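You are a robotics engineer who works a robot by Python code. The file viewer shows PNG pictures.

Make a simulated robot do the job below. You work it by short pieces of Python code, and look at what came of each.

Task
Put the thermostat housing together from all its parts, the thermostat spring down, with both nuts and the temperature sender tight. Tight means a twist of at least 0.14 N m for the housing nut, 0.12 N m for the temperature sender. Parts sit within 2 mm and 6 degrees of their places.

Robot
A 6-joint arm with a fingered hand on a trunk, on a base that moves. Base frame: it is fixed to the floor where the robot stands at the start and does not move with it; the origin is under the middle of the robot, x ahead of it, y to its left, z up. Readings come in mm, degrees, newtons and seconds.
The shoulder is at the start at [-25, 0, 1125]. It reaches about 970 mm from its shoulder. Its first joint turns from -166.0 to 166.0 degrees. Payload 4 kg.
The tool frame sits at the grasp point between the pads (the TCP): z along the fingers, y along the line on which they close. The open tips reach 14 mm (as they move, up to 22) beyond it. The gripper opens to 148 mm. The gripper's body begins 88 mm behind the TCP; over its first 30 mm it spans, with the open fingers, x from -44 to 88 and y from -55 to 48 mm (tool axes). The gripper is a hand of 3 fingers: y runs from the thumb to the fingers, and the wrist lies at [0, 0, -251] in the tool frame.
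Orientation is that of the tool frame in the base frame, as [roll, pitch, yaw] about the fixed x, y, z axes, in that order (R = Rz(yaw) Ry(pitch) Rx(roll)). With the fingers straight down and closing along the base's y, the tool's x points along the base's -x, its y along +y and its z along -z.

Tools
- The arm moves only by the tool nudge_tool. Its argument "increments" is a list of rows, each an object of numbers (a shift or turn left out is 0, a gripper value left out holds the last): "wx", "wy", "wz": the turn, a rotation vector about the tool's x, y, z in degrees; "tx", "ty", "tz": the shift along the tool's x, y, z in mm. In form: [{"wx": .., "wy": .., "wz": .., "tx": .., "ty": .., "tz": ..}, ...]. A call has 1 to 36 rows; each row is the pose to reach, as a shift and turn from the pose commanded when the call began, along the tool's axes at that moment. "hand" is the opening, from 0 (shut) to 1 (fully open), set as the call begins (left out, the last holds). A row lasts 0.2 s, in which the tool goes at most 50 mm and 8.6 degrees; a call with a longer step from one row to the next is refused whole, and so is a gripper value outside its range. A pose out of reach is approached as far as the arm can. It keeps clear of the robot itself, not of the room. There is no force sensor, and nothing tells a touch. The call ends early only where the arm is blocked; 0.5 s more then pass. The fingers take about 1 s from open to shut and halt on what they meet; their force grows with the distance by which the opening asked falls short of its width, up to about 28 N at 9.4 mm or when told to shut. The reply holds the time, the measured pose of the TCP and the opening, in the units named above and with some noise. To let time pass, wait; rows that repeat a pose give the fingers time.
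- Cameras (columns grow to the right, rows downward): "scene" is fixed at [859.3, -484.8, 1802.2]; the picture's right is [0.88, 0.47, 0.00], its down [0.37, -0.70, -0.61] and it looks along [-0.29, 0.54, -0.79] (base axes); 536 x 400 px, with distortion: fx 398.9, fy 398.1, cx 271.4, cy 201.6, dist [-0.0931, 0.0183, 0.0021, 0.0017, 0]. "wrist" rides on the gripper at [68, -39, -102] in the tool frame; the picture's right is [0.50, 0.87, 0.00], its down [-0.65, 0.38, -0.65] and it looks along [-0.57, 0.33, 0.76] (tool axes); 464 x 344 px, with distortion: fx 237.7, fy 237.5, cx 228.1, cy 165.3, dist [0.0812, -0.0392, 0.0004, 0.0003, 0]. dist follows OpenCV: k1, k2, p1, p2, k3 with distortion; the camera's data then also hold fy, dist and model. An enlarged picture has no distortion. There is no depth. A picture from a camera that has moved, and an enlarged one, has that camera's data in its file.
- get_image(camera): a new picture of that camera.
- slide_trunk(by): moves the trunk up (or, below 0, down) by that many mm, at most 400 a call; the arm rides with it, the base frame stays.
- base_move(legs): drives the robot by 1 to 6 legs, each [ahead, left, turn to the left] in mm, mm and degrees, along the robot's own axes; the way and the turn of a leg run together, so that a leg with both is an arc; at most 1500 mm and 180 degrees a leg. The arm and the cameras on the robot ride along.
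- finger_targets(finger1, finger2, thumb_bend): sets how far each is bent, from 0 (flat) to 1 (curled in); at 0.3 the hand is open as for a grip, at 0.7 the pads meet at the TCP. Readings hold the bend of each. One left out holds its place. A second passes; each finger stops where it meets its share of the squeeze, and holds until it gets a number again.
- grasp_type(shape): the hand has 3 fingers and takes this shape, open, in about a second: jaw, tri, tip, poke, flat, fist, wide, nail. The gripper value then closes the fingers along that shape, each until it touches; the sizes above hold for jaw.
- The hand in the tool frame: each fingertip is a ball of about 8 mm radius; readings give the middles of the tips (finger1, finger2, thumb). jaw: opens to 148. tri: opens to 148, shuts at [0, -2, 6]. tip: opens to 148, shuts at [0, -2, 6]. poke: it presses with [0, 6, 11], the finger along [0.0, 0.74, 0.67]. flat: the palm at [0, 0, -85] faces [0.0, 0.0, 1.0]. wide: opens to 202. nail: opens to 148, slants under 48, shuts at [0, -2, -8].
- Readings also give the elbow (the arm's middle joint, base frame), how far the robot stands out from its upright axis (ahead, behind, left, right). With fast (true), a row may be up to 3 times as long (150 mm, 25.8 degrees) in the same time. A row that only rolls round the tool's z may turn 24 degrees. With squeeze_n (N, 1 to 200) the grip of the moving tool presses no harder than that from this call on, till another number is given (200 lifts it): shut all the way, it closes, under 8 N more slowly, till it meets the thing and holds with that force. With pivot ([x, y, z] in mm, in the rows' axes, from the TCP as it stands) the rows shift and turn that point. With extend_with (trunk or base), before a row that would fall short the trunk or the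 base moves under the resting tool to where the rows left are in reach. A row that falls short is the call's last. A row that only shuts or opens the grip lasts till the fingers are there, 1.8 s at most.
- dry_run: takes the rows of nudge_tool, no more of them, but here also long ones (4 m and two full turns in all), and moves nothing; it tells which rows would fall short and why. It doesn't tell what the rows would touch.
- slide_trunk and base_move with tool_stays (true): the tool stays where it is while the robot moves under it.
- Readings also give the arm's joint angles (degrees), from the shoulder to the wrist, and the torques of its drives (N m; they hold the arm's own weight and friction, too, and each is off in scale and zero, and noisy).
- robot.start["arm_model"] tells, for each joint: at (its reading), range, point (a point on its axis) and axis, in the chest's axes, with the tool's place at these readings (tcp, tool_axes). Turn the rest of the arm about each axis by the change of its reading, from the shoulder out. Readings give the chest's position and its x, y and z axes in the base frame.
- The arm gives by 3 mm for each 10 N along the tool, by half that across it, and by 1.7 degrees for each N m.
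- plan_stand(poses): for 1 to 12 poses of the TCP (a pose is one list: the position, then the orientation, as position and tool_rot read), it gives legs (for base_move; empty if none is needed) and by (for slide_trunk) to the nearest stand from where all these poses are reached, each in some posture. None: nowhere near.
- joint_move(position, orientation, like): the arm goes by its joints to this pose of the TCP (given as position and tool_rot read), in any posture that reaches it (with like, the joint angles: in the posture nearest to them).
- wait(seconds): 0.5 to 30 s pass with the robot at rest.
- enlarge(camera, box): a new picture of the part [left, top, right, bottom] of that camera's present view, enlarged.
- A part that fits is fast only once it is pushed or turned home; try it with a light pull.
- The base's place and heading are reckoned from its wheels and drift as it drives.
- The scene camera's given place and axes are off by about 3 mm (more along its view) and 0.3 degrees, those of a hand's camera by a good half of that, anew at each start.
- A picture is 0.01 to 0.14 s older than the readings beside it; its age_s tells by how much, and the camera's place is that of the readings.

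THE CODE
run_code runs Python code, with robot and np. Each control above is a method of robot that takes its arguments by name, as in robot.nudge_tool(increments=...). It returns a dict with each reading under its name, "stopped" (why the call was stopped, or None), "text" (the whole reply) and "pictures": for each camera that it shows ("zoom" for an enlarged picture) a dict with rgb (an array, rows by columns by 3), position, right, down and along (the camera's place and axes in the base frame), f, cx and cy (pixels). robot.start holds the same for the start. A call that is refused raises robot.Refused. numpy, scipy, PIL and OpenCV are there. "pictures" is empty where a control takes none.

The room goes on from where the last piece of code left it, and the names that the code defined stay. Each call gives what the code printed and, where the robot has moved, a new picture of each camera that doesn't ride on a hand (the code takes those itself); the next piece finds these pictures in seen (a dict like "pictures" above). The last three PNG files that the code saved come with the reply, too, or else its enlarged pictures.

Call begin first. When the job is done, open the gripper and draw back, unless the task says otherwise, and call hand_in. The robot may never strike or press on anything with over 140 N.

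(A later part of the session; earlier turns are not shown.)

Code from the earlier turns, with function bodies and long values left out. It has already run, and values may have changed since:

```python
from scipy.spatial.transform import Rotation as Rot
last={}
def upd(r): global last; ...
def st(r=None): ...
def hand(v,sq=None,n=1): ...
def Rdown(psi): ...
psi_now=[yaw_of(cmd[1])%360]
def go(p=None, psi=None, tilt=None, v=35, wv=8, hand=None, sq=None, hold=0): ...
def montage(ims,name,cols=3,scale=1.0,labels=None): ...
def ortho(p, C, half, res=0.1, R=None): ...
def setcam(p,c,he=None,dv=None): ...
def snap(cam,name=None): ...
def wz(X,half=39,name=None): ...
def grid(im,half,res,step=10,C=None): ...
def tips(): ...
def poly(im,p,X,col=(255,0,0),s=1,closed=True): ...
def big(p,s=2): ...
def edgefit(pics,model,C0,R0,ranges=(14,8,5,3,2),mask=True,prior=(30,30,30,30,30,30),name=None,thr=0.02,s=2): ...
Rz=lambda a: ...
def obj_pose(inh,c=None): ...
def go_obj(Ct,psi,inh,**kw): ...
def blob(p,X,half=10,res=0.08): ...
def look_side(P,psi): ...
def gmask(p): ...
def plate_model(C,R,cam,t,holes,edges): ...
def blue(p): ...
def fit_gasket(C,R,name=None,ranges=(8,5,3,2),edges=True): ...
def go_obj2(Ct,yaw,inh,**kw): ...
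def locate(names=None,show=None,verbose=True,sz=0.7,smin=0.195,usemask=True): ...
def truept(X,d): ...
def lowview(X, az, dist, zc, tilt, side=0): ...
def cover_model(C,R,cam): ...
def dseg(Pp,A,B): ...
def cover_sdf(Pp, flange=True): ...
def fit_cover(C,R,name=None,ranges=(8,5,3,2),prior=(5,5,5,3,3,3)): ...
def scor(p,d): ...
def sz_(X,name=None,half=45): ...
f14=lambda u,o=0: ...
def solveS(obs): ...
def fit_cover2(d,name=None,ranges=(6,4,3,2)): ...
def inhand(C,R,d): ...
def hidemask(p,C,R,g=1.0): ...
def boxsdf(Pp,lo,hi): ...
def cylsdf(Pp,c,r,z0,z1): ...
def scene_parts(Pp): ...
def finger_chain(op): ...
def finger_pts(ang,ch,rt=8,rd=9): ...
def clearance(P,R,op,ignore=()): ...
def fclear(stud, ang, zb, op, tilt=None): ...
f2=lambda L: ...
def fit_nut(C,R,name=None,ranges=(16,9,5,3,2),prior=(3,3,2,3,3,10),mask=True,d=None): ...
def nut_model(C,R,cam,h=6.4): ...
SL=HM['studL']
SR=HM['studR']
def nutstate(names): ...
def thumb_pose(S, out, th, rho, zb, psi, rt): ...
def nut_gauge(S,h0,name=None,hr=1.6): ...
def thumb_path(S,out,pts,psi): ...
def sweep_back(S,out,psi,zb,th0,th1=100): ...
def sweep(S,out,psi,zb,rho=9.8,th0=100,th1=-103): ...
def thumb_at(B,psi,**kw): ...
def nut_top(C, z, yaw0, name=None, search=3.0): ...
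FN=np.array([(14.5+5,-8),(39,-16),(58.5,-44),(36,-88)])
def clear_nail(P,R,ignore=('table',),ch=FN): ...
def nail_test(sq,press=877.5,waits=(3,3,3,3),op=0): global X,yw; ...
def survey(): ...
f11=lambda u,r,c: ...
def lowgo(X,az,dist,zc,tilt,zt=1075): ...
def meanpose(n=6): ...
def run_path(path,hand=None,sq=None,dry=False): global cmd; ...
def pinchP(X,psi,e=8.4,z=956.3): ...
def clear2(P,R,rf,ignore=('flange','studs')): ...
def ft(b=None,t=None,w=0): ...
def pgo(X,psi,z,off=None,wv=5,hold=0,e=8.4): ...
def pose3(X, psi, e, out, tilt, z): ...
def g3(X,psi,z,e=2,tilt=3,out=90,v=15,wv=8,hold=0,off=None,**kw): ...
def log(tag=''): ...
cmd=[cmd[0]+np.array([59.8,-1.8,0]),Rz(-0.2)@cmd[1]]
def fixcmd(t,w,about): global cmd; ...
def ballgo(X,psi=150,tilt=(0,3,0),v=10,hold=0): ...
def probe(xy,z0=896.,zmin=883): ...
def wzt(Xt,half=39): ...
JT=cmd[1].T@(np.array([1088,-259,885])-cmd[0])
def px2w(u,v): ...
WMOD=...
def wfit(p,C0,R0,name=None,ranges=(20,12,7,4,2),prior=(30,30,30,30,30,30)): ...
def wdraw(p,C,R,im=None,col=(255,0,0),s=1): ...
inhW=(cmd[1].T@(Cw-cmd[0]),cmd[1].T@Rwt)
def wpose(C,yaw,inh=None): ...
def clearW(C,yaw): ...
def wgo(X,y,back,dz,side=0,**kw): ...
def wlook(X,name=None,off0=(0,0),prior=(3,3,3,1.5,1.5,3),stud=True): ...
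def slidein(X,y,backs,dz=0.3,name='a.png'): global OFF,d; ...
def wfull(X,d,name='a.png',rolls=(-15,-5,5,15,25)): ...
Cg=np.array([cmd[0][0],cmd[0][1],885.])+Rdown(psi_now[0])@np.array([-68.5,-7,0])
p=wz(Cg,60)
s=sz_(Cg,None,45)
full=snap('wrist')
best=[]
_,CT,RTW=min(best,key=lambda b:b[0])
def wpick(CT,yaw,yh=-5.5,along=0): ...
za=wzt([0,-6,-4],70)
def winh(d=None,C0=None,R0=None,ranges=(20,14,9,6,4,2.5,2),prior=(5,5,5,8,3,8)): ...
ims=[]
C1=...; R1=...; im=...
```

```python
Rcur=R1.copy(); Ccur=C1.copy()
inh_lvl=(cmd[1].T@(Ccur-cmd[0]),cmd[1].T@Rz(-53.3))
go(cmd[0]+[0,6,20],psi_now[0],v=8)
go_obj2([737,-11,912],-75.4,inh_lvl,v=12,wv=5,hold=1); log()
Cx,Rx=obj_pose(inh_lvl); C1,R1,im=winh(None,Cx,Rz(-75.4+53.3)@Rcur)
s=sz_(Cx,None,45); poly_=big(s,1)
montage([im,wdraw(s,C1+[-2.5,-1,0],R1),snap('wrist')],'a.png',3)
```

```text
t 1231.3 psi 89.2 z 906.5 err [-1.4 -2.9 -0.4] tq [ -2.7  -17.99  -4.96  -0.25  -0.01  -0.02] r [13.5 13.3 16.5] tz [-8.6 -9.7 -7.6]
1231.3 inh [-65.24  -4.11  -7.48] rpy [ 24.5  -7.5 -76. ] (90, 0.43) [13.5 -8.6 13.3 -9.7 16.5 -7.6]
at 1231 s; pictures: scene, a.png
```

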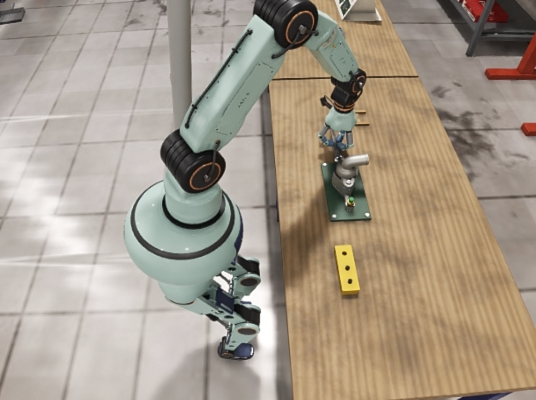

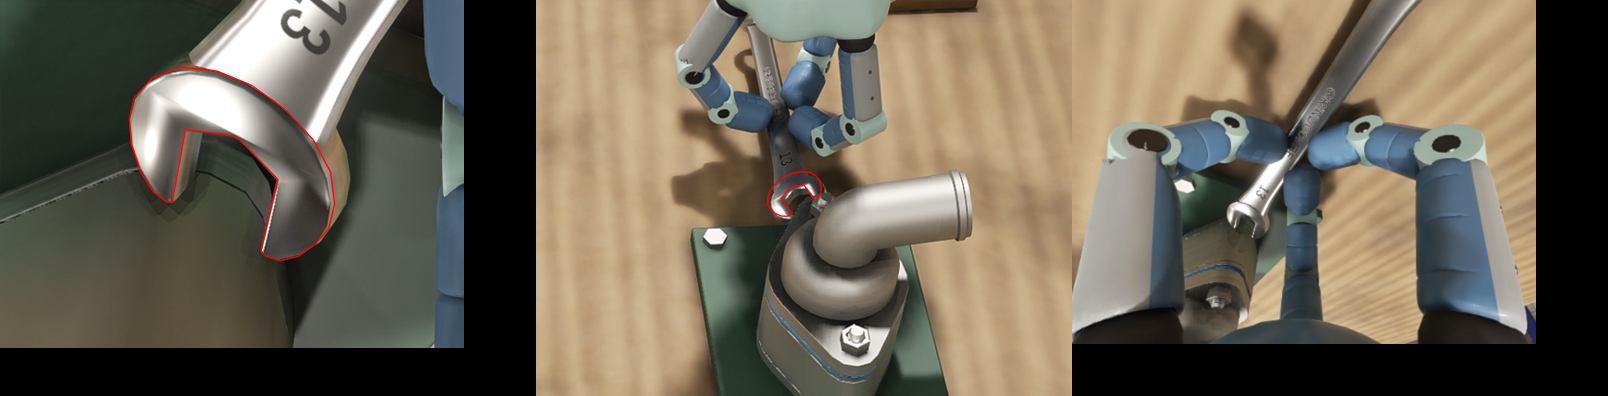

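```python
P=cmd[0]+[0,-3.5,0]; ps=psi_now[0]
for z in (896,891,888,886):
    go([P[0],P[1],z],ps,v=6,hold=1); log()
a_=wzt(JT,55)
hand(38/148,200,3); log(); go([P[0],P[1],925],ps,v=8,hold=1)
Cg=np.array([737.5,-13.5,896]); p=wz(Cg,45); s=sz_(Cg+[0,40,0],None,45)
montage([a_,p,snap('wrist'),s],'a.png',2)
```

```text
t 1232.2 psi 89.2 z 896.0 err [-3.1 -0.5 -0.2] tq [ -2.11 -17.46  -5.65  -0.18   0.05  -0.09] r [13.5 13.3 16.5] tz [-8.6 -9.7 -7.6]
 t 1233.0 psi 89.2 z 891.0 err [-2.7 -1.4 -1.6] tq [ -2.55 -16.86  -4.32  -0.13  -0.03  -0.03] r [13.8 13.7 15.9] tz [ -9.5 -10.4  -7.1]
 t 1233.7 psi 89.2 z 888.0 err [-3.  -1.8 -0.3] tq [ -2.47 -15.46  -3.88  -0.03   0.18  -0.07] r [13.8 12.5 15.9] tz [-9.5 -9.4 -7.1]
 t 1234.6 psi 89.2 z 886.0 err [-2.3 -1.9  0.3] tq [ -2.26 -15.57  -4.07  -0.21  -0.1   -0.03] r [13.2 14.1 16.4] tz [-9.4 -9.3 -8.5]
 t 1236.1 psi 89.2 z 886.0 err [-3.5 -0.7 -0.6] tq [ -2.37 -17.88  -5.11  -0.15   0.05  -0.05] r [27.6 27.7 26.8] tz [-8.6 -7.9 -8. ]
at 1238 s; pictures: scene, a.png
```

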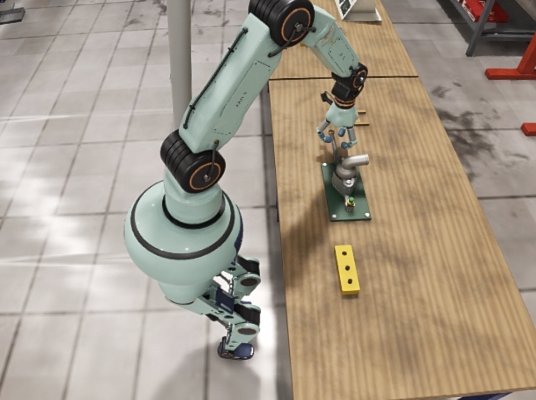

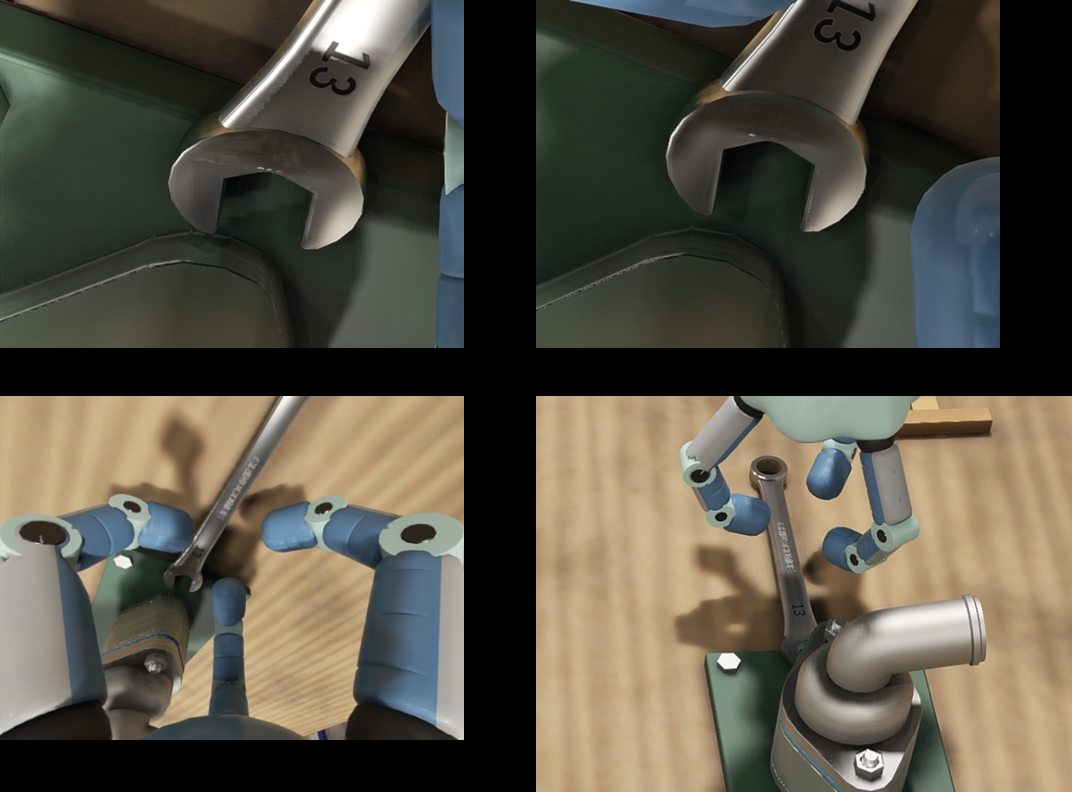

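```python
hand(120/148,200,3)
VW=[]
for ps,xy in ((89,(742,62)),(150,(735,75)),(20,(750,75))):
    go([xy[0],xy[1],975],ps,hold=2); dd=locate(['bNL','bFL','studL','bNR','bFR'],verbose=False,smin=0.27,sz=1.5)
    dd=np.zeros(6) if dd is None else dd
    a=wz([737.5,-13.5,896],39); b=wz([738,56,893],45); VW.append([setcam(x,x['cmd'],None,dd) for x in (a,b)])
CP,RP,q=edgefit([v[0] for v in VW],WMOD,np.array([735,-15,896.]),Rot.from_euler('xyz',[0,-4,-76],degrees=True).as_matrix(),ranges=(25,16,9,6,4,2.5,2),mask=False,prior=(9,9,5,5,5,8))
print(CP,Rot.from_matrix(RP).as_euler('xyz',degrees=True),q)
montage([wdraw(v[0],CP,RP) for v in VW]+[v[1] for v in VW],'a.png',3)
G=CP+RP@np.array([-66.2,16.1,1.0]); print(G)
montage([grid(ortho(v[1],G,20,0.1),20,0.1,5) for v in VW],'b.png',3)
```

```text
offset [-3.17 -0.35 -0.91 -0.2   0.04  0.38] n 4 rms 0.071
offset [-1.81 -1.09 -0.4  -0.01  0.03  0.01] n 2 rms 0.011
offset [-2.66 -0.65 -0.41  0.03  0.05  0.02] n 3 rms 0.084
[736.32 -14.17 896.6 ] [  0.09  -3.52 -75.08] (243, 0.29)
[734.85  53.89 893.56]
at 1246 s; pictures: scene, a.png, b.png
```

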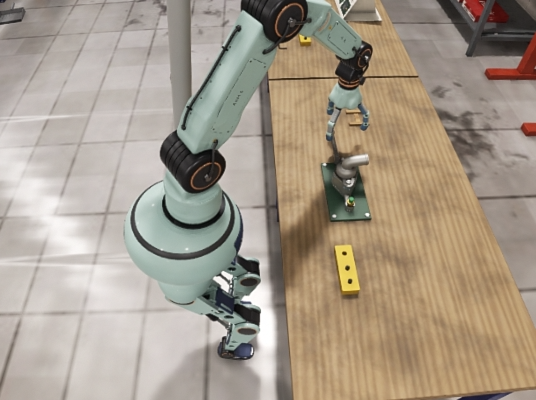

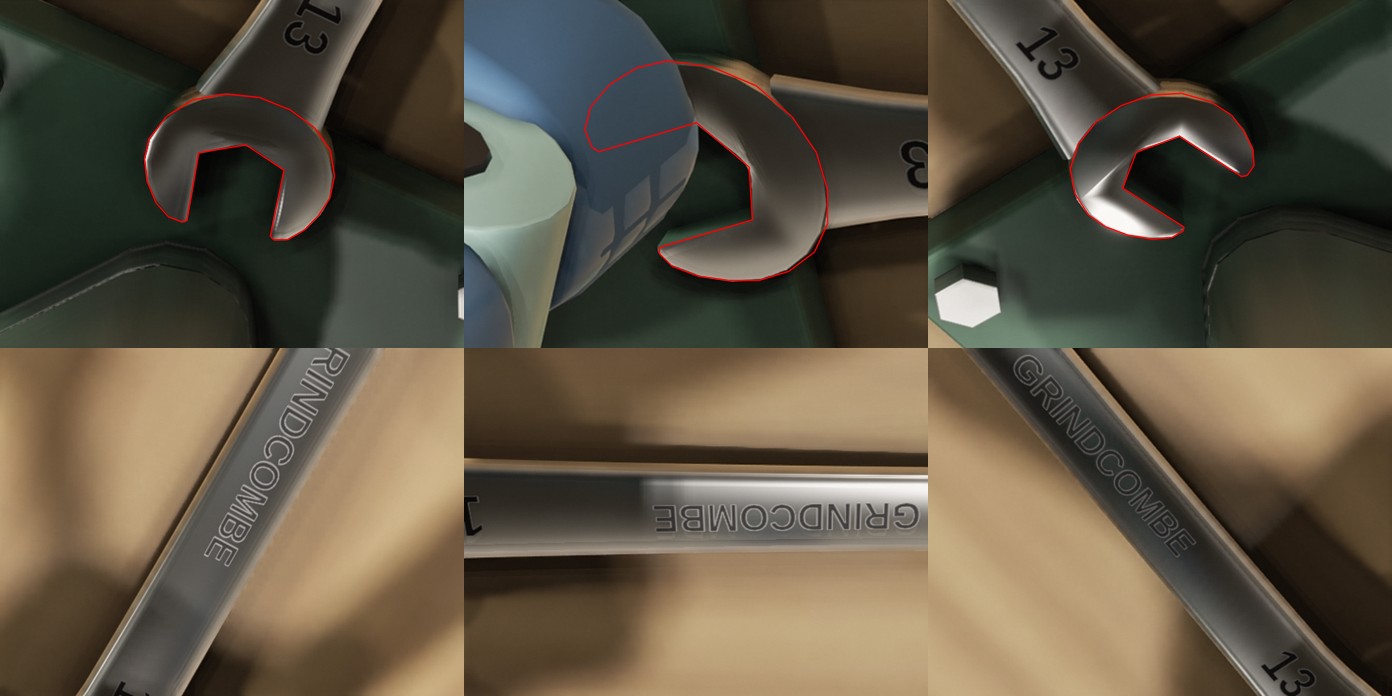

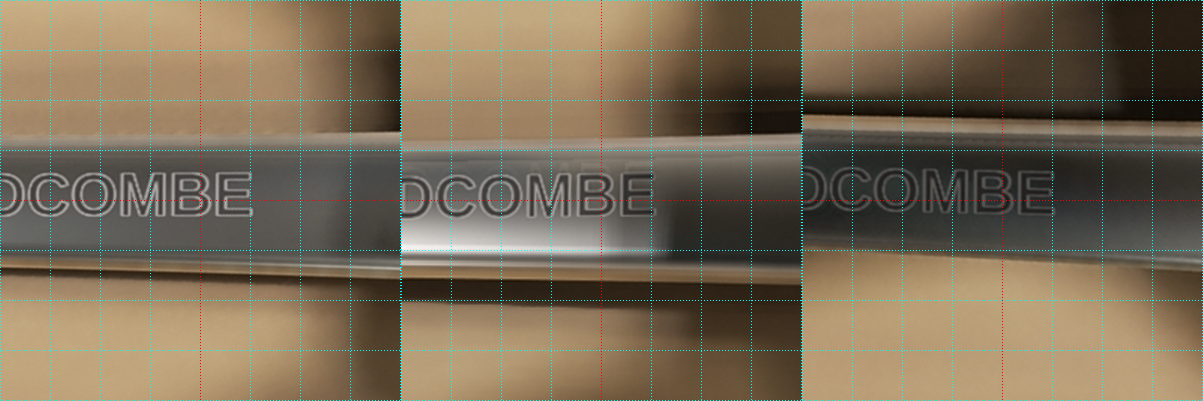

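```python
go([741,58,975],90.3)
upd(robot.grasp_type(shape='jaw')); hand(36/148,200,3); upd(robot.wait(seconds=0.7))
tl=[-3.5,0,0]; Rg=Rot.from_rotvec(tl,degrees=True).as_matrix()@Rdown(90.3)
Bc=np.array([734.95,53.9,890.1])+4.7*Rg[:,1]; OFF=np.array([2.6,0.7,0.5]); PG=Bc-Rg@[0,0,6.]+OFF
go(PG+[0,0,25],90.3,tilt=tl,v=15); go(PG+[0,0,6],90.3,tilt=tl,v=6); go(PG,90.3,tilt=tl,v=3,hold=2); log()
dd=locate(['bNL','bFL','studL','bNR','bFR'],verbose=True,smin=0.27,sz=1.5)
p=wz(CP,45); C1,R1,q=edgefit([p],WMOD,CP+OFF,RP,ranges=(14,9,6,4,2.5,2),mask=False,prior=(9,9,.02,.1,.1,8)); print('head in cmd frame',C1-CP,q)
b=wz(Bc,60); im=big(b,1); 
for s_ in (-6.75,0,6.75): poly(im,b,np.array([[734.95+s_,30,892],[734.95+s_,80,889]])+OFF,closed=False)
montage([wdraw(p,C1,R1),im,sz_(Bc,None,45)],'a.png',3)
```

```text
t 1255.7 psi 90.3 z 896.6 err [-1.9 -0.2  0.4] tq [ -2.45 -17.94  -5.13  -0.21   0.05   0.01] r [24.5 25.1 25.9] tz [6.  5.3 6.3]
   bNL [0. 0. 0.] 0 False
   bFL [-2.37 -1.08  0.  ] -96.81 False
   bNR [-4.95 -0.37  0.  ] -203.06 False
   bFR [-2.39 -4.95  0.  ] -149.43 False
no landmarks
head in cmd frame [1.54 1.48 0.5 ] (90, 0.27)
at 1256 s; pictures: scene, a.png
```

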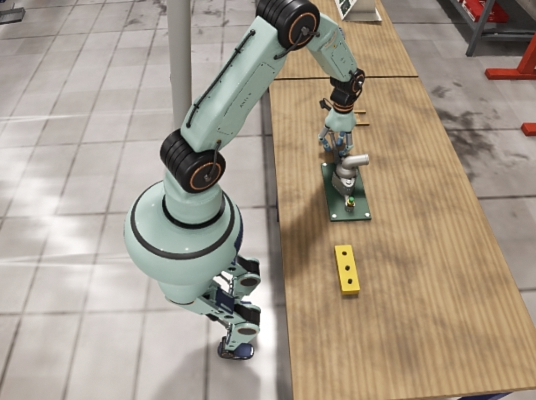

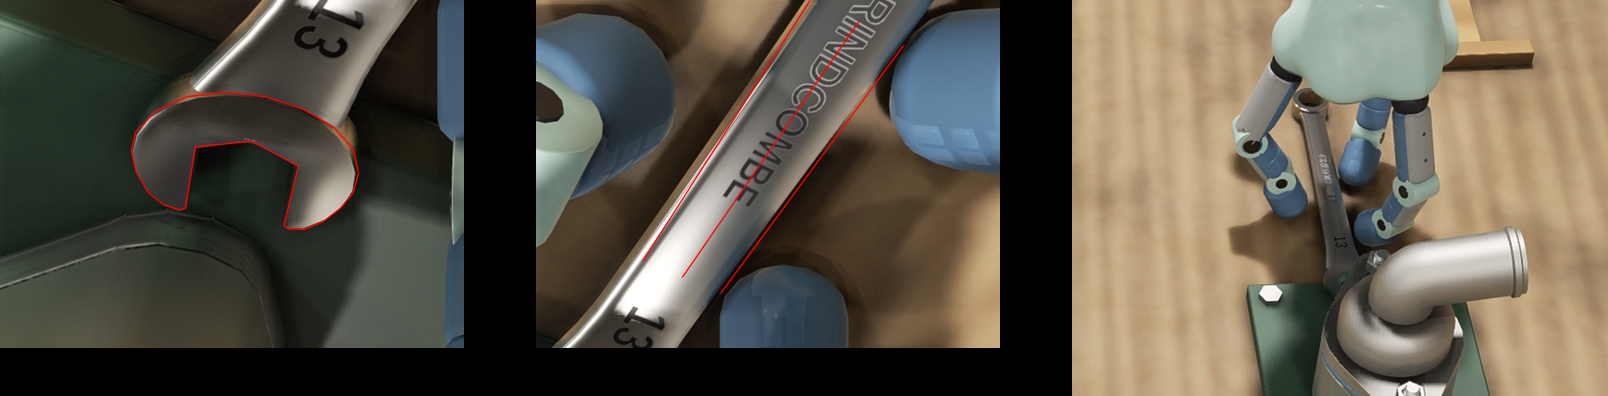

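```python
PG2=PG+[-0.7,0,-0.6]; go(PG2,90.3,tilt=tl,hold=1); log()
hand(15/148,16,1); log('closed'); print(last['opening'])
upd(robot.wait(seconds=1)); log(); print(last['opening'])
inhW=(cmd[1].T@(C1-cmd[0]),cmd[1].T@RP)
ims=[]; C1,R1,im=winh(); ims.append(im)
go(PG2+[0,0,8],90.3,tilt=tl,v=8,hold=1); log('lift'); C1,R1,im=winh(); ims.append(im)
go(PG2+[0,10,12],90.3,tilt=tl); go(PG2+[0,0,8],90.3,tilt=tl); upd(robot.wait(seconds=3)); C1,R1,im=winh(None,C1,R1); ims.append(im)
ims.append(wzt([0,-5,6],70)); montage(ims,'a.png',2)
```

```text
t 1256.2 psi 90.3 z 896.0 err [-1.8  0.2 -0.4] tq [ -2.29 -17.53  -4.04  -0.11   0.2   -0.08] r [26.5 25.1 25.9] tz [5.5 5.3 6.3]
closed t 1257.3 psi 90.3 z 896.0 err [-2.4  0.1  0.1] tq [ -2.24 -16.78  -4.53  -0.25   0.    -0.07] r [ 9.   8.9 16. ] tz [0.3 1.2 3.9]
22.3
 t 1258.3 psi 90.3 z 896.0 err [-3.4 -2.3  1.6] tq [ -2.05 -16.51  -4.75  -0.28  -0.09  -0.06] r [ 8.5  9.5 16. ] tz [0.2 1.1 3.9]
22.3
1258.3 inh [-68.72  -3.69   4.62] rpy [ -0.5  -3.5 -75.2] (90, 0.21) [ 8.5  0.2  9.5  1.1 16.   3.9]
lift t 1259.2 psi 90.3 z 904.0 err [-3.5 -2.4 -1.1] tq [ -2.55 -17.7   -5.44  -0.23   0.    -0.01] r [ 7.7  6.5 12. ] tz [1.2 0.6 2.8]
1259.2 inh [-67.88  -3.4    5.13] rpy [ 21.8 -10.2 -73.6] (90, 0.32) [ 7.7  1.2  6.5  0.6 12.   2.8]
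1263.6 inh [-50.91  -7.59  -9.17] rpy [ 24.2   5.2 -76.1] (64, 0.42) [15.2  6.  14.9  6.4 15.1  5.7]
at 1264 s; pictures: scene, a.png
```

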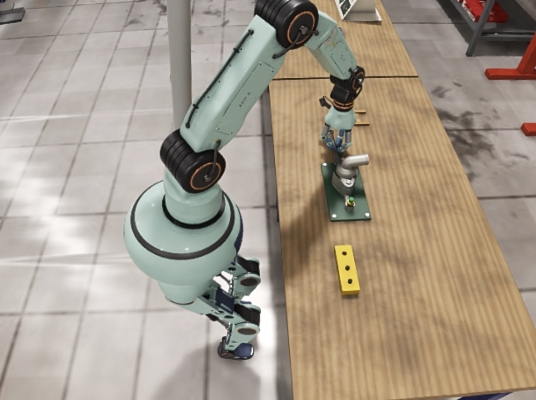

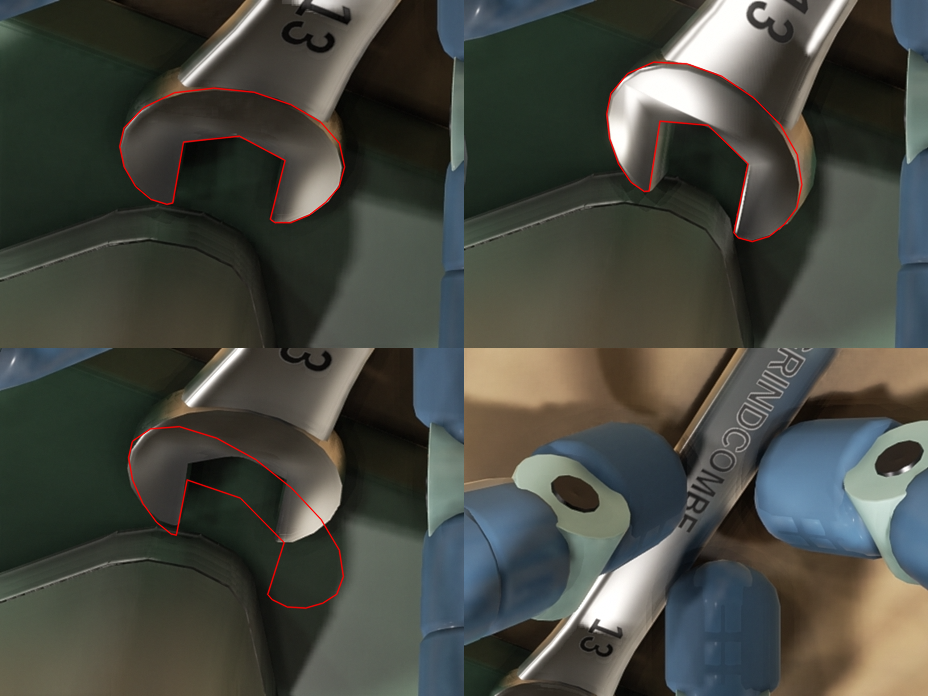

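```python
hand(36/148,7,3); go(PG2+[0,0,30],90.3,tilt=tl,v=10)
hand(120/148,7,3)
def wmeasure(C0,R0):
    VW=[]
    for ps,xy in ((89,(742,62)),(130,(735,70)),(20,(750,75))):
        go([xy[0],xy[1],975],ps,hold=2); dd=locate(['bNL','bFL','studL','bNR','bFR'],verbose=False,smin=0.27,sz=1.5)
        dd=np.array([-2.6,-.7,-.5,0,0,0]) if dd is None else dd
        a=wz(C0,39); b=wz(C0+R0@np.array([-66.2,16.1,1.0]),45); VW.append([setcam(x,x['cmd'],None,dd) for x in (a,b)])
    C,R,q=edgefit([v[0] for v in VW],WMOD,C0,R0,ranges=(30,22,16,9,6,4,2.5,2),mask=False,prior=(9,9,5,5,5,8))
    print(C,Rot.from_matrix(R).as_euler('xyz',degrees=True),q)
    montage([wdraw(v[0],C,R) for v in VW],'a.png',3)
    G=C+R@np.array([-66.2,16.1,1.0]); print(G)
    montage([grid(ortho(v[1],G,20,0.1),20,0.1,5) for v in VW],'b.png',3); return C,R,G
CP,RP,G=wmeasure(CP,RP)
```

```text
offset [-2.4  -0.04 -0.09 -0.24 -0.04  0.35] n 4 rms 0.078
offset [-1.8  -0.11  0.22 -0.01  0.11  0.02] n 2 rms 0.048
offset [-1.91 -0.68 -0.47  0.03  0.06  0.04] n 3 rms 0.087
[736.67 -13.67 896.55] [ -0.09  -3.25 -74.03] (270, 0.27)
[733.95  54.35 893.77]
at 1273 s; pictures: scene, a.png, b.png
```

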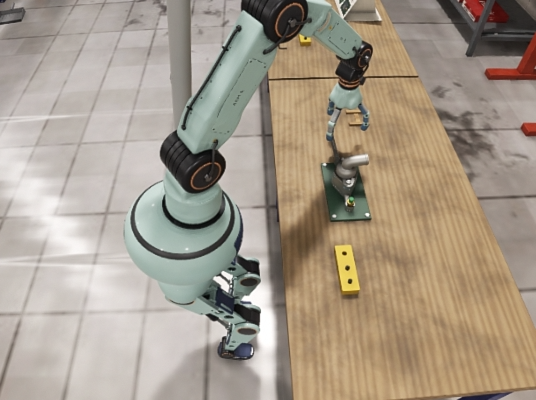

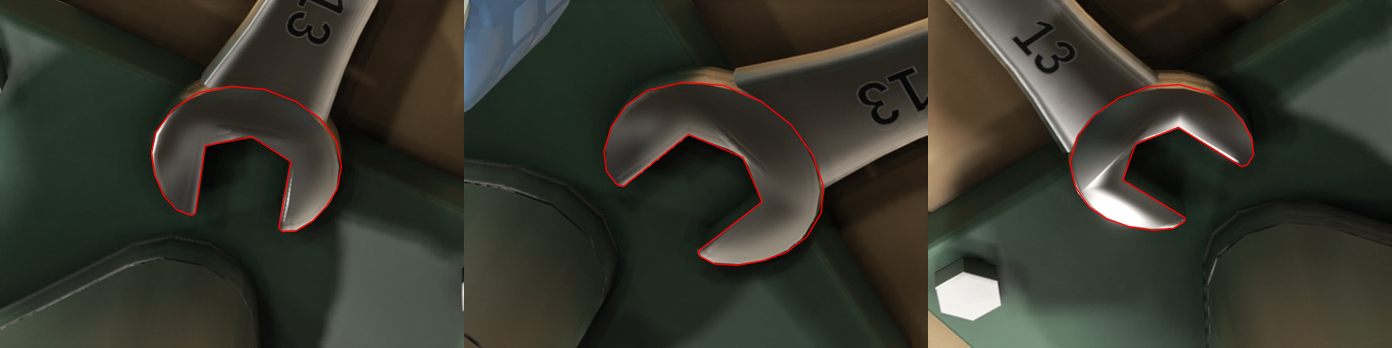

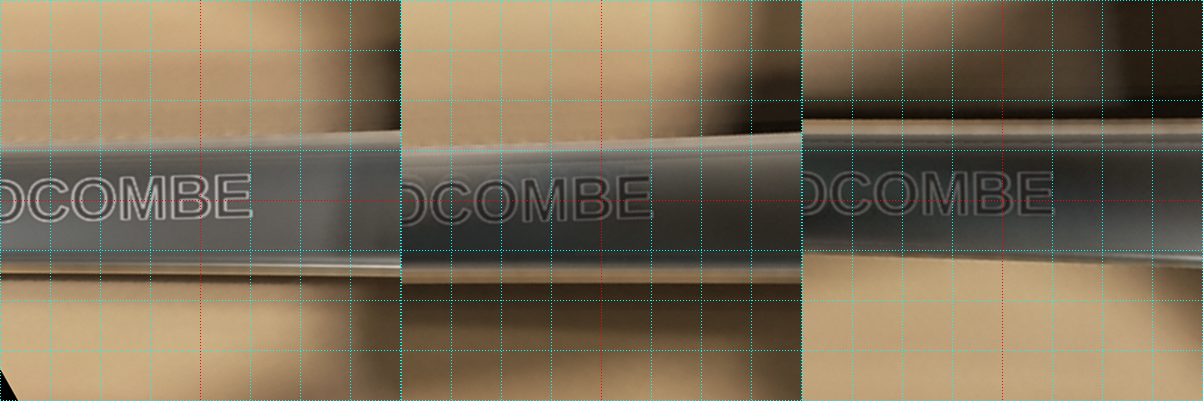

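```python
PS=91.3; go([741,58,975],PS)
hand(36/148,6,3); r=ft(0.643,0.60,0.7); print(last['bend'],last['fingertips'])
Rg=Rot.from_rotvec(tl,degrees=True).as_matrix()@Rdown(PS); OFF=np.array([2.0,0.5,0.2])
def gp(yh,zb=889.7): return np.array([G[0],G[1],zb])-yh*Rg[:,1]-Rg@[0,0,6.]+OFF
go(gp(-7.5)+[0,0,25],PS,tilt=tl,v=15); go(gp(-7.5)+[0,0,6],PS,tilt=tl,v=6); go(gp(-7.5),PS,tilt=tl,v=3,hold=1); log()
go(gp(-5.3),PS,tilt=tl,hold=1); log(); ims=[wzt([0,-5,6],70)]
inhW=(cmd[1].T@(CP+OFF-cmd[0]),cmd[1].T@RP); C1,R1,im=winh(); ims.append(im)
ft(None,0.70); log('closed'); print(last['bend']); upd(robot.wait(seconds=1)); log(); print(last['bend'])
ims.append(wzt([0,-5,6],70)); C1,R1,im=winh(); ims.append(im)
montage(ims,'a.png',2)
```

```text
[0.64, 0.64, 0.59] [[16.1, 9.8, 6.2], [-17.2, 9.8, 6.0], [-0.4, -27.1, 5.0]]
 t 1282.7 psi 91.3 z 895.9 err [-2.5 -0.2  0.6] tq [ -2.23 -16.73  -4.87  -0.14   0.07  -0.12] r [18.5 19.8 27.1] tz [6. 6. 5.]
 t 1283.5 psi 91.3 z 895.9 err [-4.3  0.4  0.2] tq [ -3.14 -16.44  -3.8   -0.1    0.28  -0.05] r [18.5 19.8 27.1] tz [6. 6. 5.]
1283.5 inh [-69.58  -3.99   3.98] rpy [ -0.7  -4.  -74. ] (90, 0.26) [18.5  6.  19.8  6.  27.1  5. ]
closed t 1284.8 psi 91.3 z 895.9 err [-4.8  0.2  2.6] tq [ -1.77 -15.93  -5.12  -0.39  -0.49  -0.11] r [19.8 19.8 21.2] tz [6.9 6.  7.3]
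[0.64, 0.64, 0.65]
 t 1285.8 psi 91.3 z 895.9 err [-4.8  0.2  2.8] tq [ -1.71 -15.38  -5.07  -0.46  -0.6   -0.05] r [19.8 19.8 21.2] tz [6.9 6.  7.3]
[0.63, 0.64, 0.65]
1285.8 inh [-68.52  -4.35   5.13] rpy [ -0.5  -3.9 -73. ] (90, 0.24) [19.8  6.9 19.8  6.  21.2  7.3]
at 1286 s; pictures: scene, a.png
```

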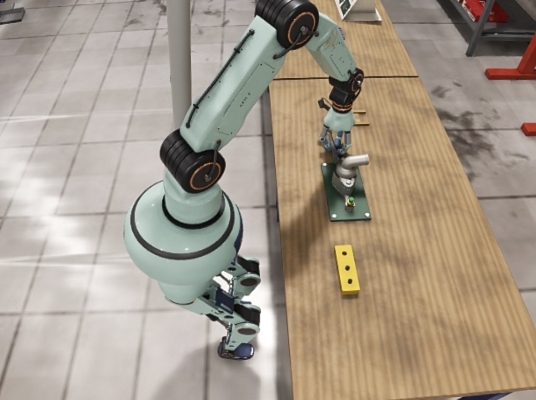

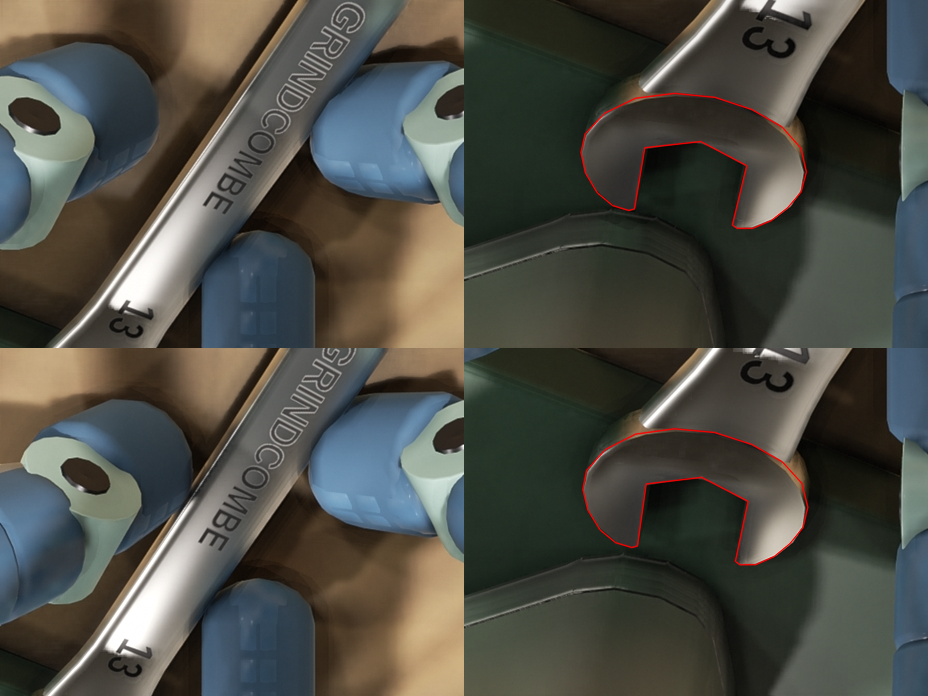

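```python
go(gp(-5.3,891.0),PS,tilt=tl,hold=1); log(); ft(None,0.70); log('closed'); print(last['bend']); upd(robot.wait(seconds=0.5)); log()
ims=[wzt([0,-5,6],70)]; C1,R1,im=winh(); ims.append(im)
montage(ims,'a.png',2)
```

```text
t 1286.6 psi 91.3 z 897.2 err [-4.1 -0.7  0. ] tq [ -1.75 -16.6   -4.93  -0.36  -0.35  -0.11] r [19.8 19.8 20. ] tz [6.9 6.  9.5]
closed t 1287.7 psi 91.3 z 897.2 err [-3.9 -0.7  0.4] tq [ -2.14 -16.18  -4.37  -0.39  -0.4   -0.03] r [22.2 18.7 19.3] tz [8.1 5.  8.7]
[0.63, 0.64, 0.67]
 t 1288.2 psi 91.3 z 897.2 err [-5.  -0.6  2. ] tq [ -1.97 -15.38  -4.72  -0.31  -0.25  -0.08] r [22.2 18.7 19.1] tz [8.1 5.  9.7]
1288.2 inh [-94.99   1.51  21.7 ] rpy [  8.5 -15.1 -90.5] (41, 0.39) [22.2  8.1 18.7  5.  19.1  9.7]
at 1288 s; pictures: scene, a.png
```

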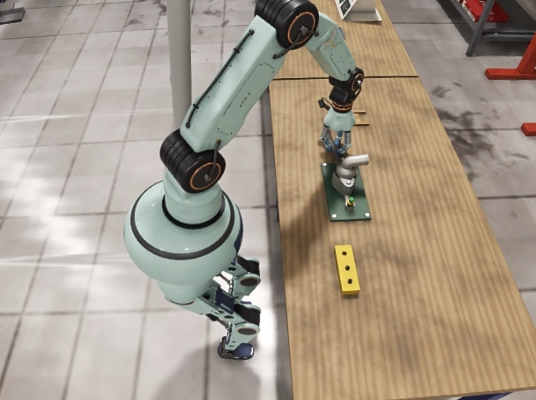

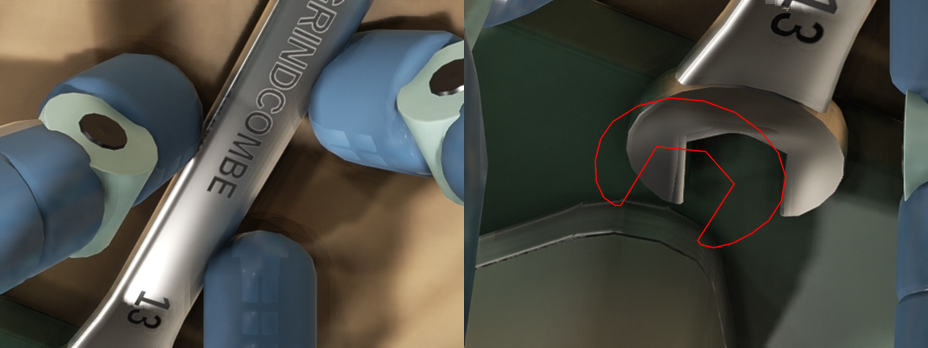

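```python
def winh2(C0=None,R0=None,name=None,shifts=(0,3,-3,6),rolls=(0,15,30)):
    C_,R_=obj_pose(inhW); C0=C_ if C0 is None else C0; R0=R_ if R0 is None else R0
    p=wz(C0,45); best=[]
    for sft in shifts:
        for rl in rolls:
            try: C1,R1,q=edgefit([p],WMOD,C0+sft*R0[:,1],R0@Rot.from_euler('x',rl,degrees=True).as_matrix(),ranges=(20,12,7,4,2.5,2),mask=False,prior=(5,5,5,8,3,8))
            except Exception as e: continue
            best.append((q[1]/q[0]**3,C1,R1,q))
    _,C1,R1,q=min(best,key=lambda b:b[0])
    print(last['time_s'],'inh',(cmd[1].T@(C1-cmd[0])).round(2),'rpy',Rot.from_matrix(R1).as_euler('xyz',degrees=True).round(1),q,tips().round(1))
    return C1,R1,wdraw(p,C1,R1)
P0=cmd[0].copy(); ims=[]
go(P0+[0,0,10],PS,tilt=tl,v=5,hold=1); log('lift'); C1,R1,im=winh2(); ims.append(im)
go(P0+[0,10,13],PS,tilt=tl); go(P0+[0,0,10],PS,tilt=tl); upd(robot.wait(seconds=2)); C1,R1,im=winh2(C1,R1); ims.append(im)
ims.append(wzt([0,-5,6],70)); ims.append(sz_(cmd[0],None,45)); montage(ims,'a.png',2)
```

```text
lift t 1289.0 psi 91.3 z 907.2 err [-3.2  0.3 -0.5] tq [ -2.34 -18.27  -5.44  -0.22   0.15  -0.08] r [22.  20.2 17.4] tz [7.6 5.8 8.7]
1289.0 inh [-84.75   6.77  18.78] rpy [  9.9 -15.5 -41.7] (53, 0.29) [22.   7.6 20.2  5.8 17.4  8.7]
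1292.2 inh [-84.72   6.67  21.77] rpy [ 20.4 -25.8 -33.1] (68, 0.33) [22.3  7.6 20.2  5.8 17.4  8.7]
at 1292 s; pictures: scene, a.png
```

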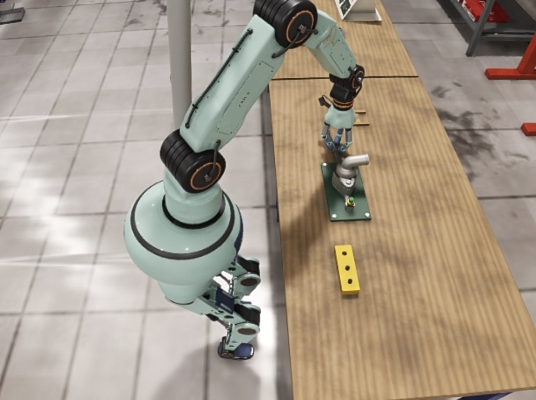

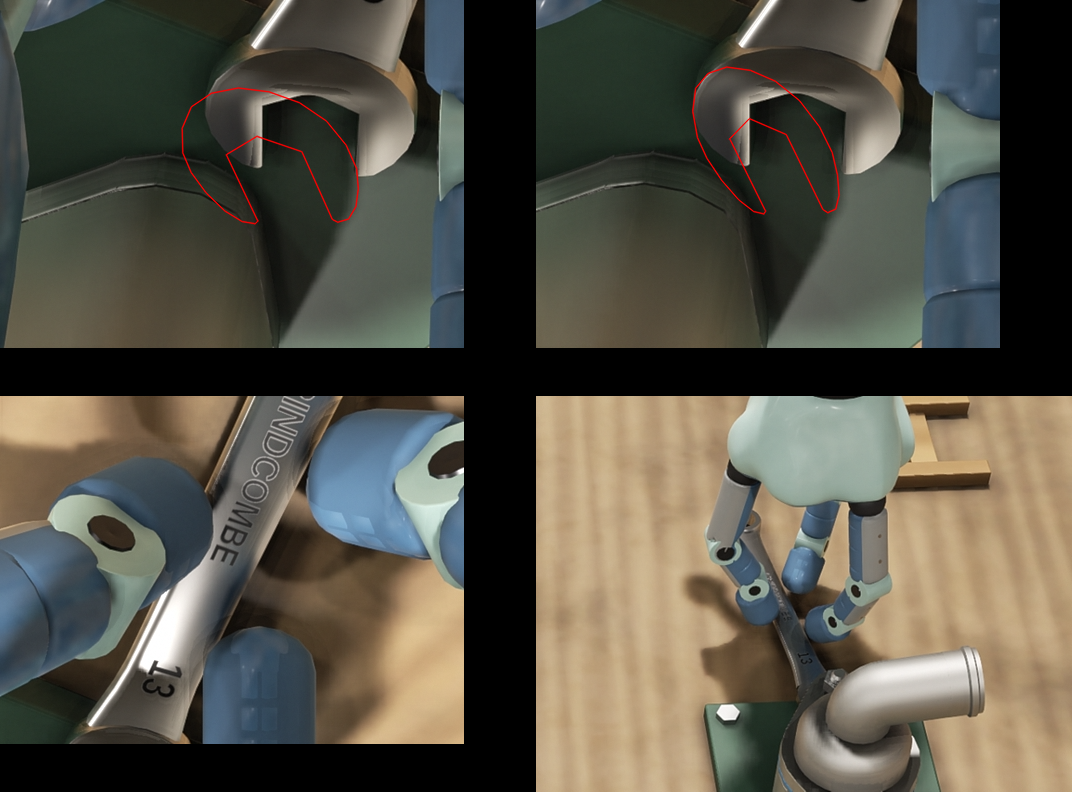

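```python
go(P0+[0,0,0.5],PS,tilt=tl,v=5,hold=1); ft(0.60,0.58); go(P0+[0,0,35],PS,tilt=tl,v=10)
upd(robot.grasp_type(shape='jaw')); hand(120/148,5,2)
CP,RP,G=wmeasure(CP+[4,0,0],Rz(5)@RP)
# option 2 clearances
Rt=Rdown(165.4-180); inh2=(Rt.T@(-np.array([-66.2,16.1,0])+np.array([0,0,5.5]))+[0,-4.3,0],Rt.T@np.eye(3)); print(inh2[0])
_keep=inhW; inhW=inh2; FNc=FN.copy()
for nm,X,ys in (('L',SL,range(-150,40,10)),('R',SR,list(range(-10,101,10)))):
    for y in ys: print(nm,y,clearW(np.array([X[0],X[1],947.7]),y))
inhW=_keep
```

```text
offset [-2.44  1.14 -0.83 -0.13 -0.01  0.39] n 4 rms 0.075
offset [-2.52  0.36 -0.34  0.    0.13  0.02] n 2 rms 0.052
offset [-3.11  0.19 -0.87  0.05  0.03 -0.03] n 3 rms 0.087
[744.54 -11.34 896.41] [ -0.51  -3.35 -65.55] (270, 0.27)
[731.83  55.53 893.4 ]
[68.12 -5.41 -5.5 ]
L -150 (7.7, 'dome', 16.7, -165)
L -140 (18.9, 'dome', 19.5, -155)
L -130 (23.3, 'flange', 22.0, -145)
L -120 (23.3, 'flange', 24.1, -135)
L -110 (23.3, 'flange', 25.7, -125)
L -100 (23.3, 'flange', 27.0, -115)
L -90 (23.3, 'flange', 27.8, -105)
L -80 (23.3, 'flange', 28.1, -95)
L -70 (23.3, 'flange', 28.0, -85)
L -60 (23.3, 'flange', 27.5, -75)
L -50 (23.3, 'flange', 26.5, -65)
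L -40 (22.7, 'flange', 25.1, -55)
L -30 (21.1, 'flange', 23.3, -45)
L -20 (18.1, 'dome', 21.0, -35)
L -10 (13.1, 'dome', 18.4, -25)
L 0 (7.9, 'dome', 15.5, -15)
L 10 (1.7, 'dome', 12.3, -5)
L 20 (-4.5, 'dome', 8.8, 5)
L 30 (-9.9, 'dome', 5.1, 15)
R -10 (11.3, 'dome', 2.9, -25)
R 0 (18.1, 'flange', 6.6, -15)
R 10 (23.3, 'flange', 10.2, -5)
R 20 (23.3, 'flange', 13.6, 5)
R 30 (23.3, 'sender', 16.7, 15)
R 40 (17.9, 'sender', 19.5, 25)
R 50 (13.8, 'sender', 22.0, 35)
R 60 (10.3, 'sender', 24.1, 45)
R 70 (6.5, 'sender', 25.7, 55)
R 80 (3.7, 'sender', 27.0, 65)
R 90 (3.7, 'sender', 27.8, 75)
R 100 (4.4, 'sender', 28.1, 85)
at 1304 s; pictures: scene, a.png, b.png
```

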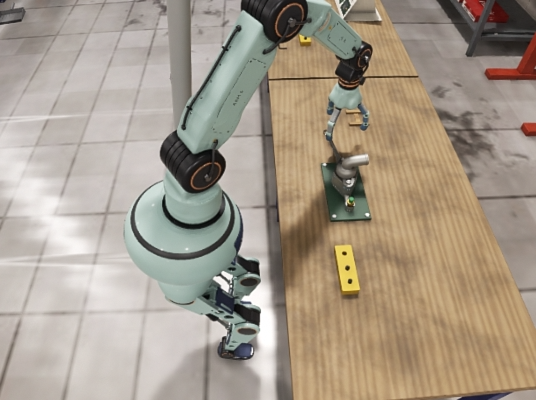

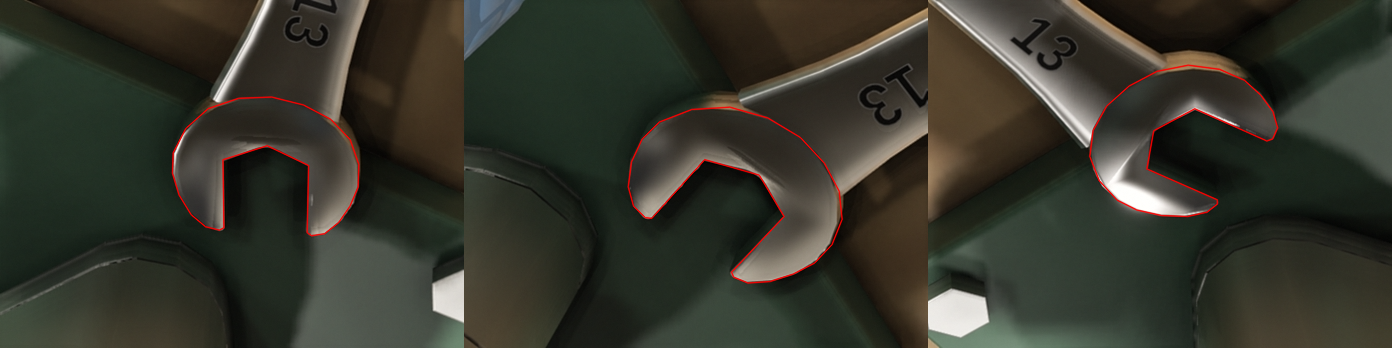

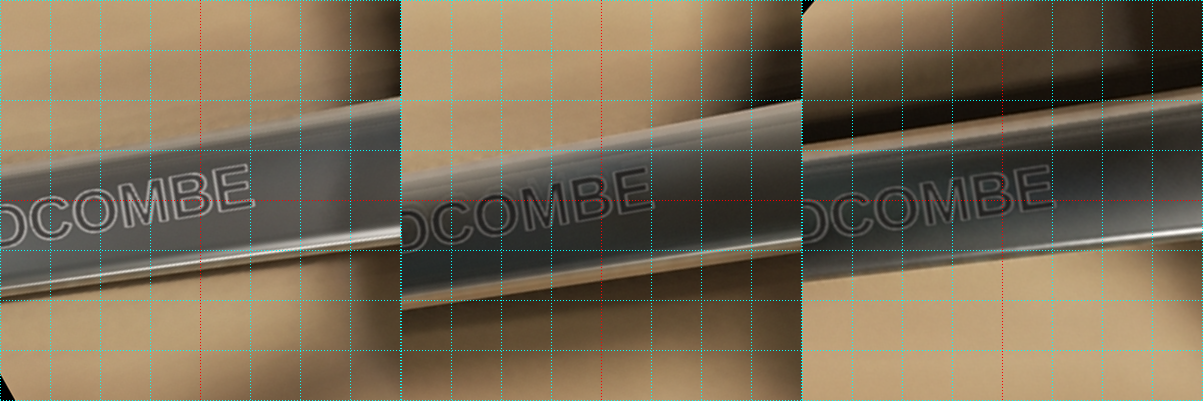

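```python
yw=Rot.from_matrix(RP).as_euler('xyz',degrees=True)[2]; phi=yw+165.4; PS=phi+180
tl=3.4*np.array([-np.sin(np.radians(phi)),np.cos(np.radians(phi)),0]); Rg=Rot.from_rotvec(tl,degrees=True).as_matrix()@Rdown(PS)
go([735,70,1020],150); go([735,70,1020],PS); st()
upd(robot.grasp_type(shape='nail')); hand(34/148,5,3); upd(robot.wait(seconds=0.7)); print(tips())
OFF=np.array([2.0,0,0.5])
def gp(yh,zb=893.7): return np.array([G[0],G[1],zb])-yh*Rg[:,1]-Rg@[0,0,-7.8]+OFF
go(gp(-5)+[0,0,50],PS,tilt=tl,v=15,hold=2); log()
dd=locate(['bNL','bFL','studL'],smin=0.27,sz=1.5)
p=wz(CP,45); b=wz(G,60); im=big(b,1); hu=np.array([np.cos(np.radians(phi)),np.sin(np.radians(phi)),-0.06]); hn=np.array([-hu[1],hu[0],0])
for s_ in (-6.75,0,6.75): poly(im,b,np.array([G-[0,0,3]+s_*hn-25*hu,G-[0,0,3]+s_*hn+25*hu])+OFF,closed=False)
montage([wdraw(p,CP+OFF,RP),im,snap('wrist')],'a.png',3)
```

```text
t 1311.9 pos [ 732.05   69.92 1018.5 ] rpy [179.9  -0.4 -80. ] open 117.4 jaw bend [0.38, 0.38, 0.38] q [-37.7, 18.3, 0.0, 103.2, -6.2, 52.9, -150.8]
[24.82 -8.2  24.74 -9.7  24.51 -8.3 ]
 t 1318.1 psi 279.9 z 936.4 err [-3.9 -0.6 -0.8] tq [ -2.73 -17.25  -5.08  -0.28  -0.08  -0.03] r [24.8 24.7 24.5] tz [-8.2 -9.7 -8.3]
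   bNL [-4.46 -1.46  0.  ] -203.33 False
no landmarks
at 1318 s; pictures: scene, a.png
```

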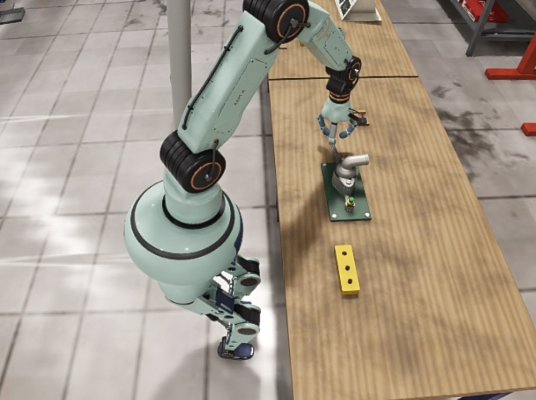

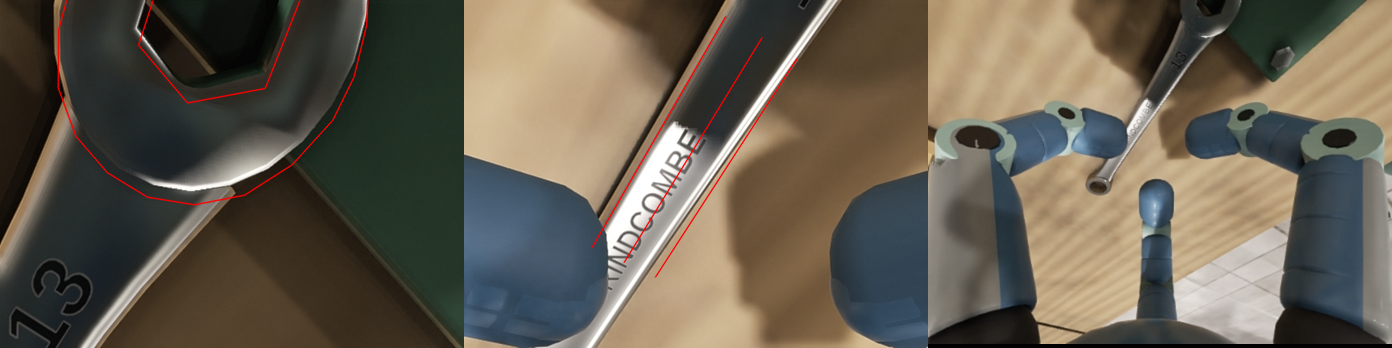

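```python
hand(40/148,5,3)
go(gp(-4.5)+[0,0,12],PS,tilt=tl,v=12); go(gp(-4.5),PS,tilt=tl,v=4,hold=2); log()
ims=[wzt([0,-5,-4],70)]
p=wz(CP,60); C1,R1,q=edgefit([p],WMOD,CP+OFF,RP,ranges=(24,14,9,6,4,2.5,2),mask=False,prior=(9,9,2,.1,.1,3)); print('head in cmd frame',C1-CP,q); ims.append(wdraw(p,C1,R1))
inhW=(cmd[1].T@(C1-cmd[0]),cmd[1].T@R1); print(inhW[0])
hand(0,5,1); log('closed'); print(last['opening'])
for i in range(3): upd(robot.wait(seconds=0.5)); log(); print(last['opening'])
ims.append(wzt([0,-5,-4],70)); p=wz(CP,60); ims.append(wdraw(p,C1,R1)); montage(ims,'a.png',2)
```

```text
t 1321.4 psi 279.9 z 886.4 err [-3.7 -0.6 -0.9] tq [ -2.6  -18.45  -4.7   -0.24   0.03  -0.05] r [27.5 28.5 27.6] tz [-7.6 -8.  -8.2]
head in cmd frame [2.91 0.22 0.34] (64, 0.47)
[68.03 -6.52 -6.32]
closed t 1322.9 psi 279.9 z 886.4 err [-3.9 -0.7 -0.5] tq [ -2.22 -17.47  -4.69  -0.31  -0.14  -0.04] r [12.9 11.1 20.3] tz [-7.9 -8.6 -7.2]
14.5
 t 1323.4 psi 279.9 z 886.4 err [-3.4 -1.6  0.8] tq [ -1.92 -16.58  -4.74  -0.38  -0.17  -0.06] r [ 8.4  9.5 20.3] tz [-7.2 -6.9 -5.9]
8.7
 t 1323.9 psi 279.9 z 886.4 err [-2.8 -1.3  0.6] tq [ -2.28 -16.21  -4.19  -0.26   0.17  -0.03] r [ 8.2  7.7 18.7] tz [-7.8 -8.6 -8. ]
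10.0
 t 1324.4 psi 279.9 z 886.4 err [-2.8 -1.3  0.6] tq [ -2.28 -16.24  -4.2   -0.21   0.17  -0.07] r [ 8.2  7.7 18.7] tz [-7.8 -8.6 -8. ]
10.1
at 1324 s; pictures: scene, a.png
```

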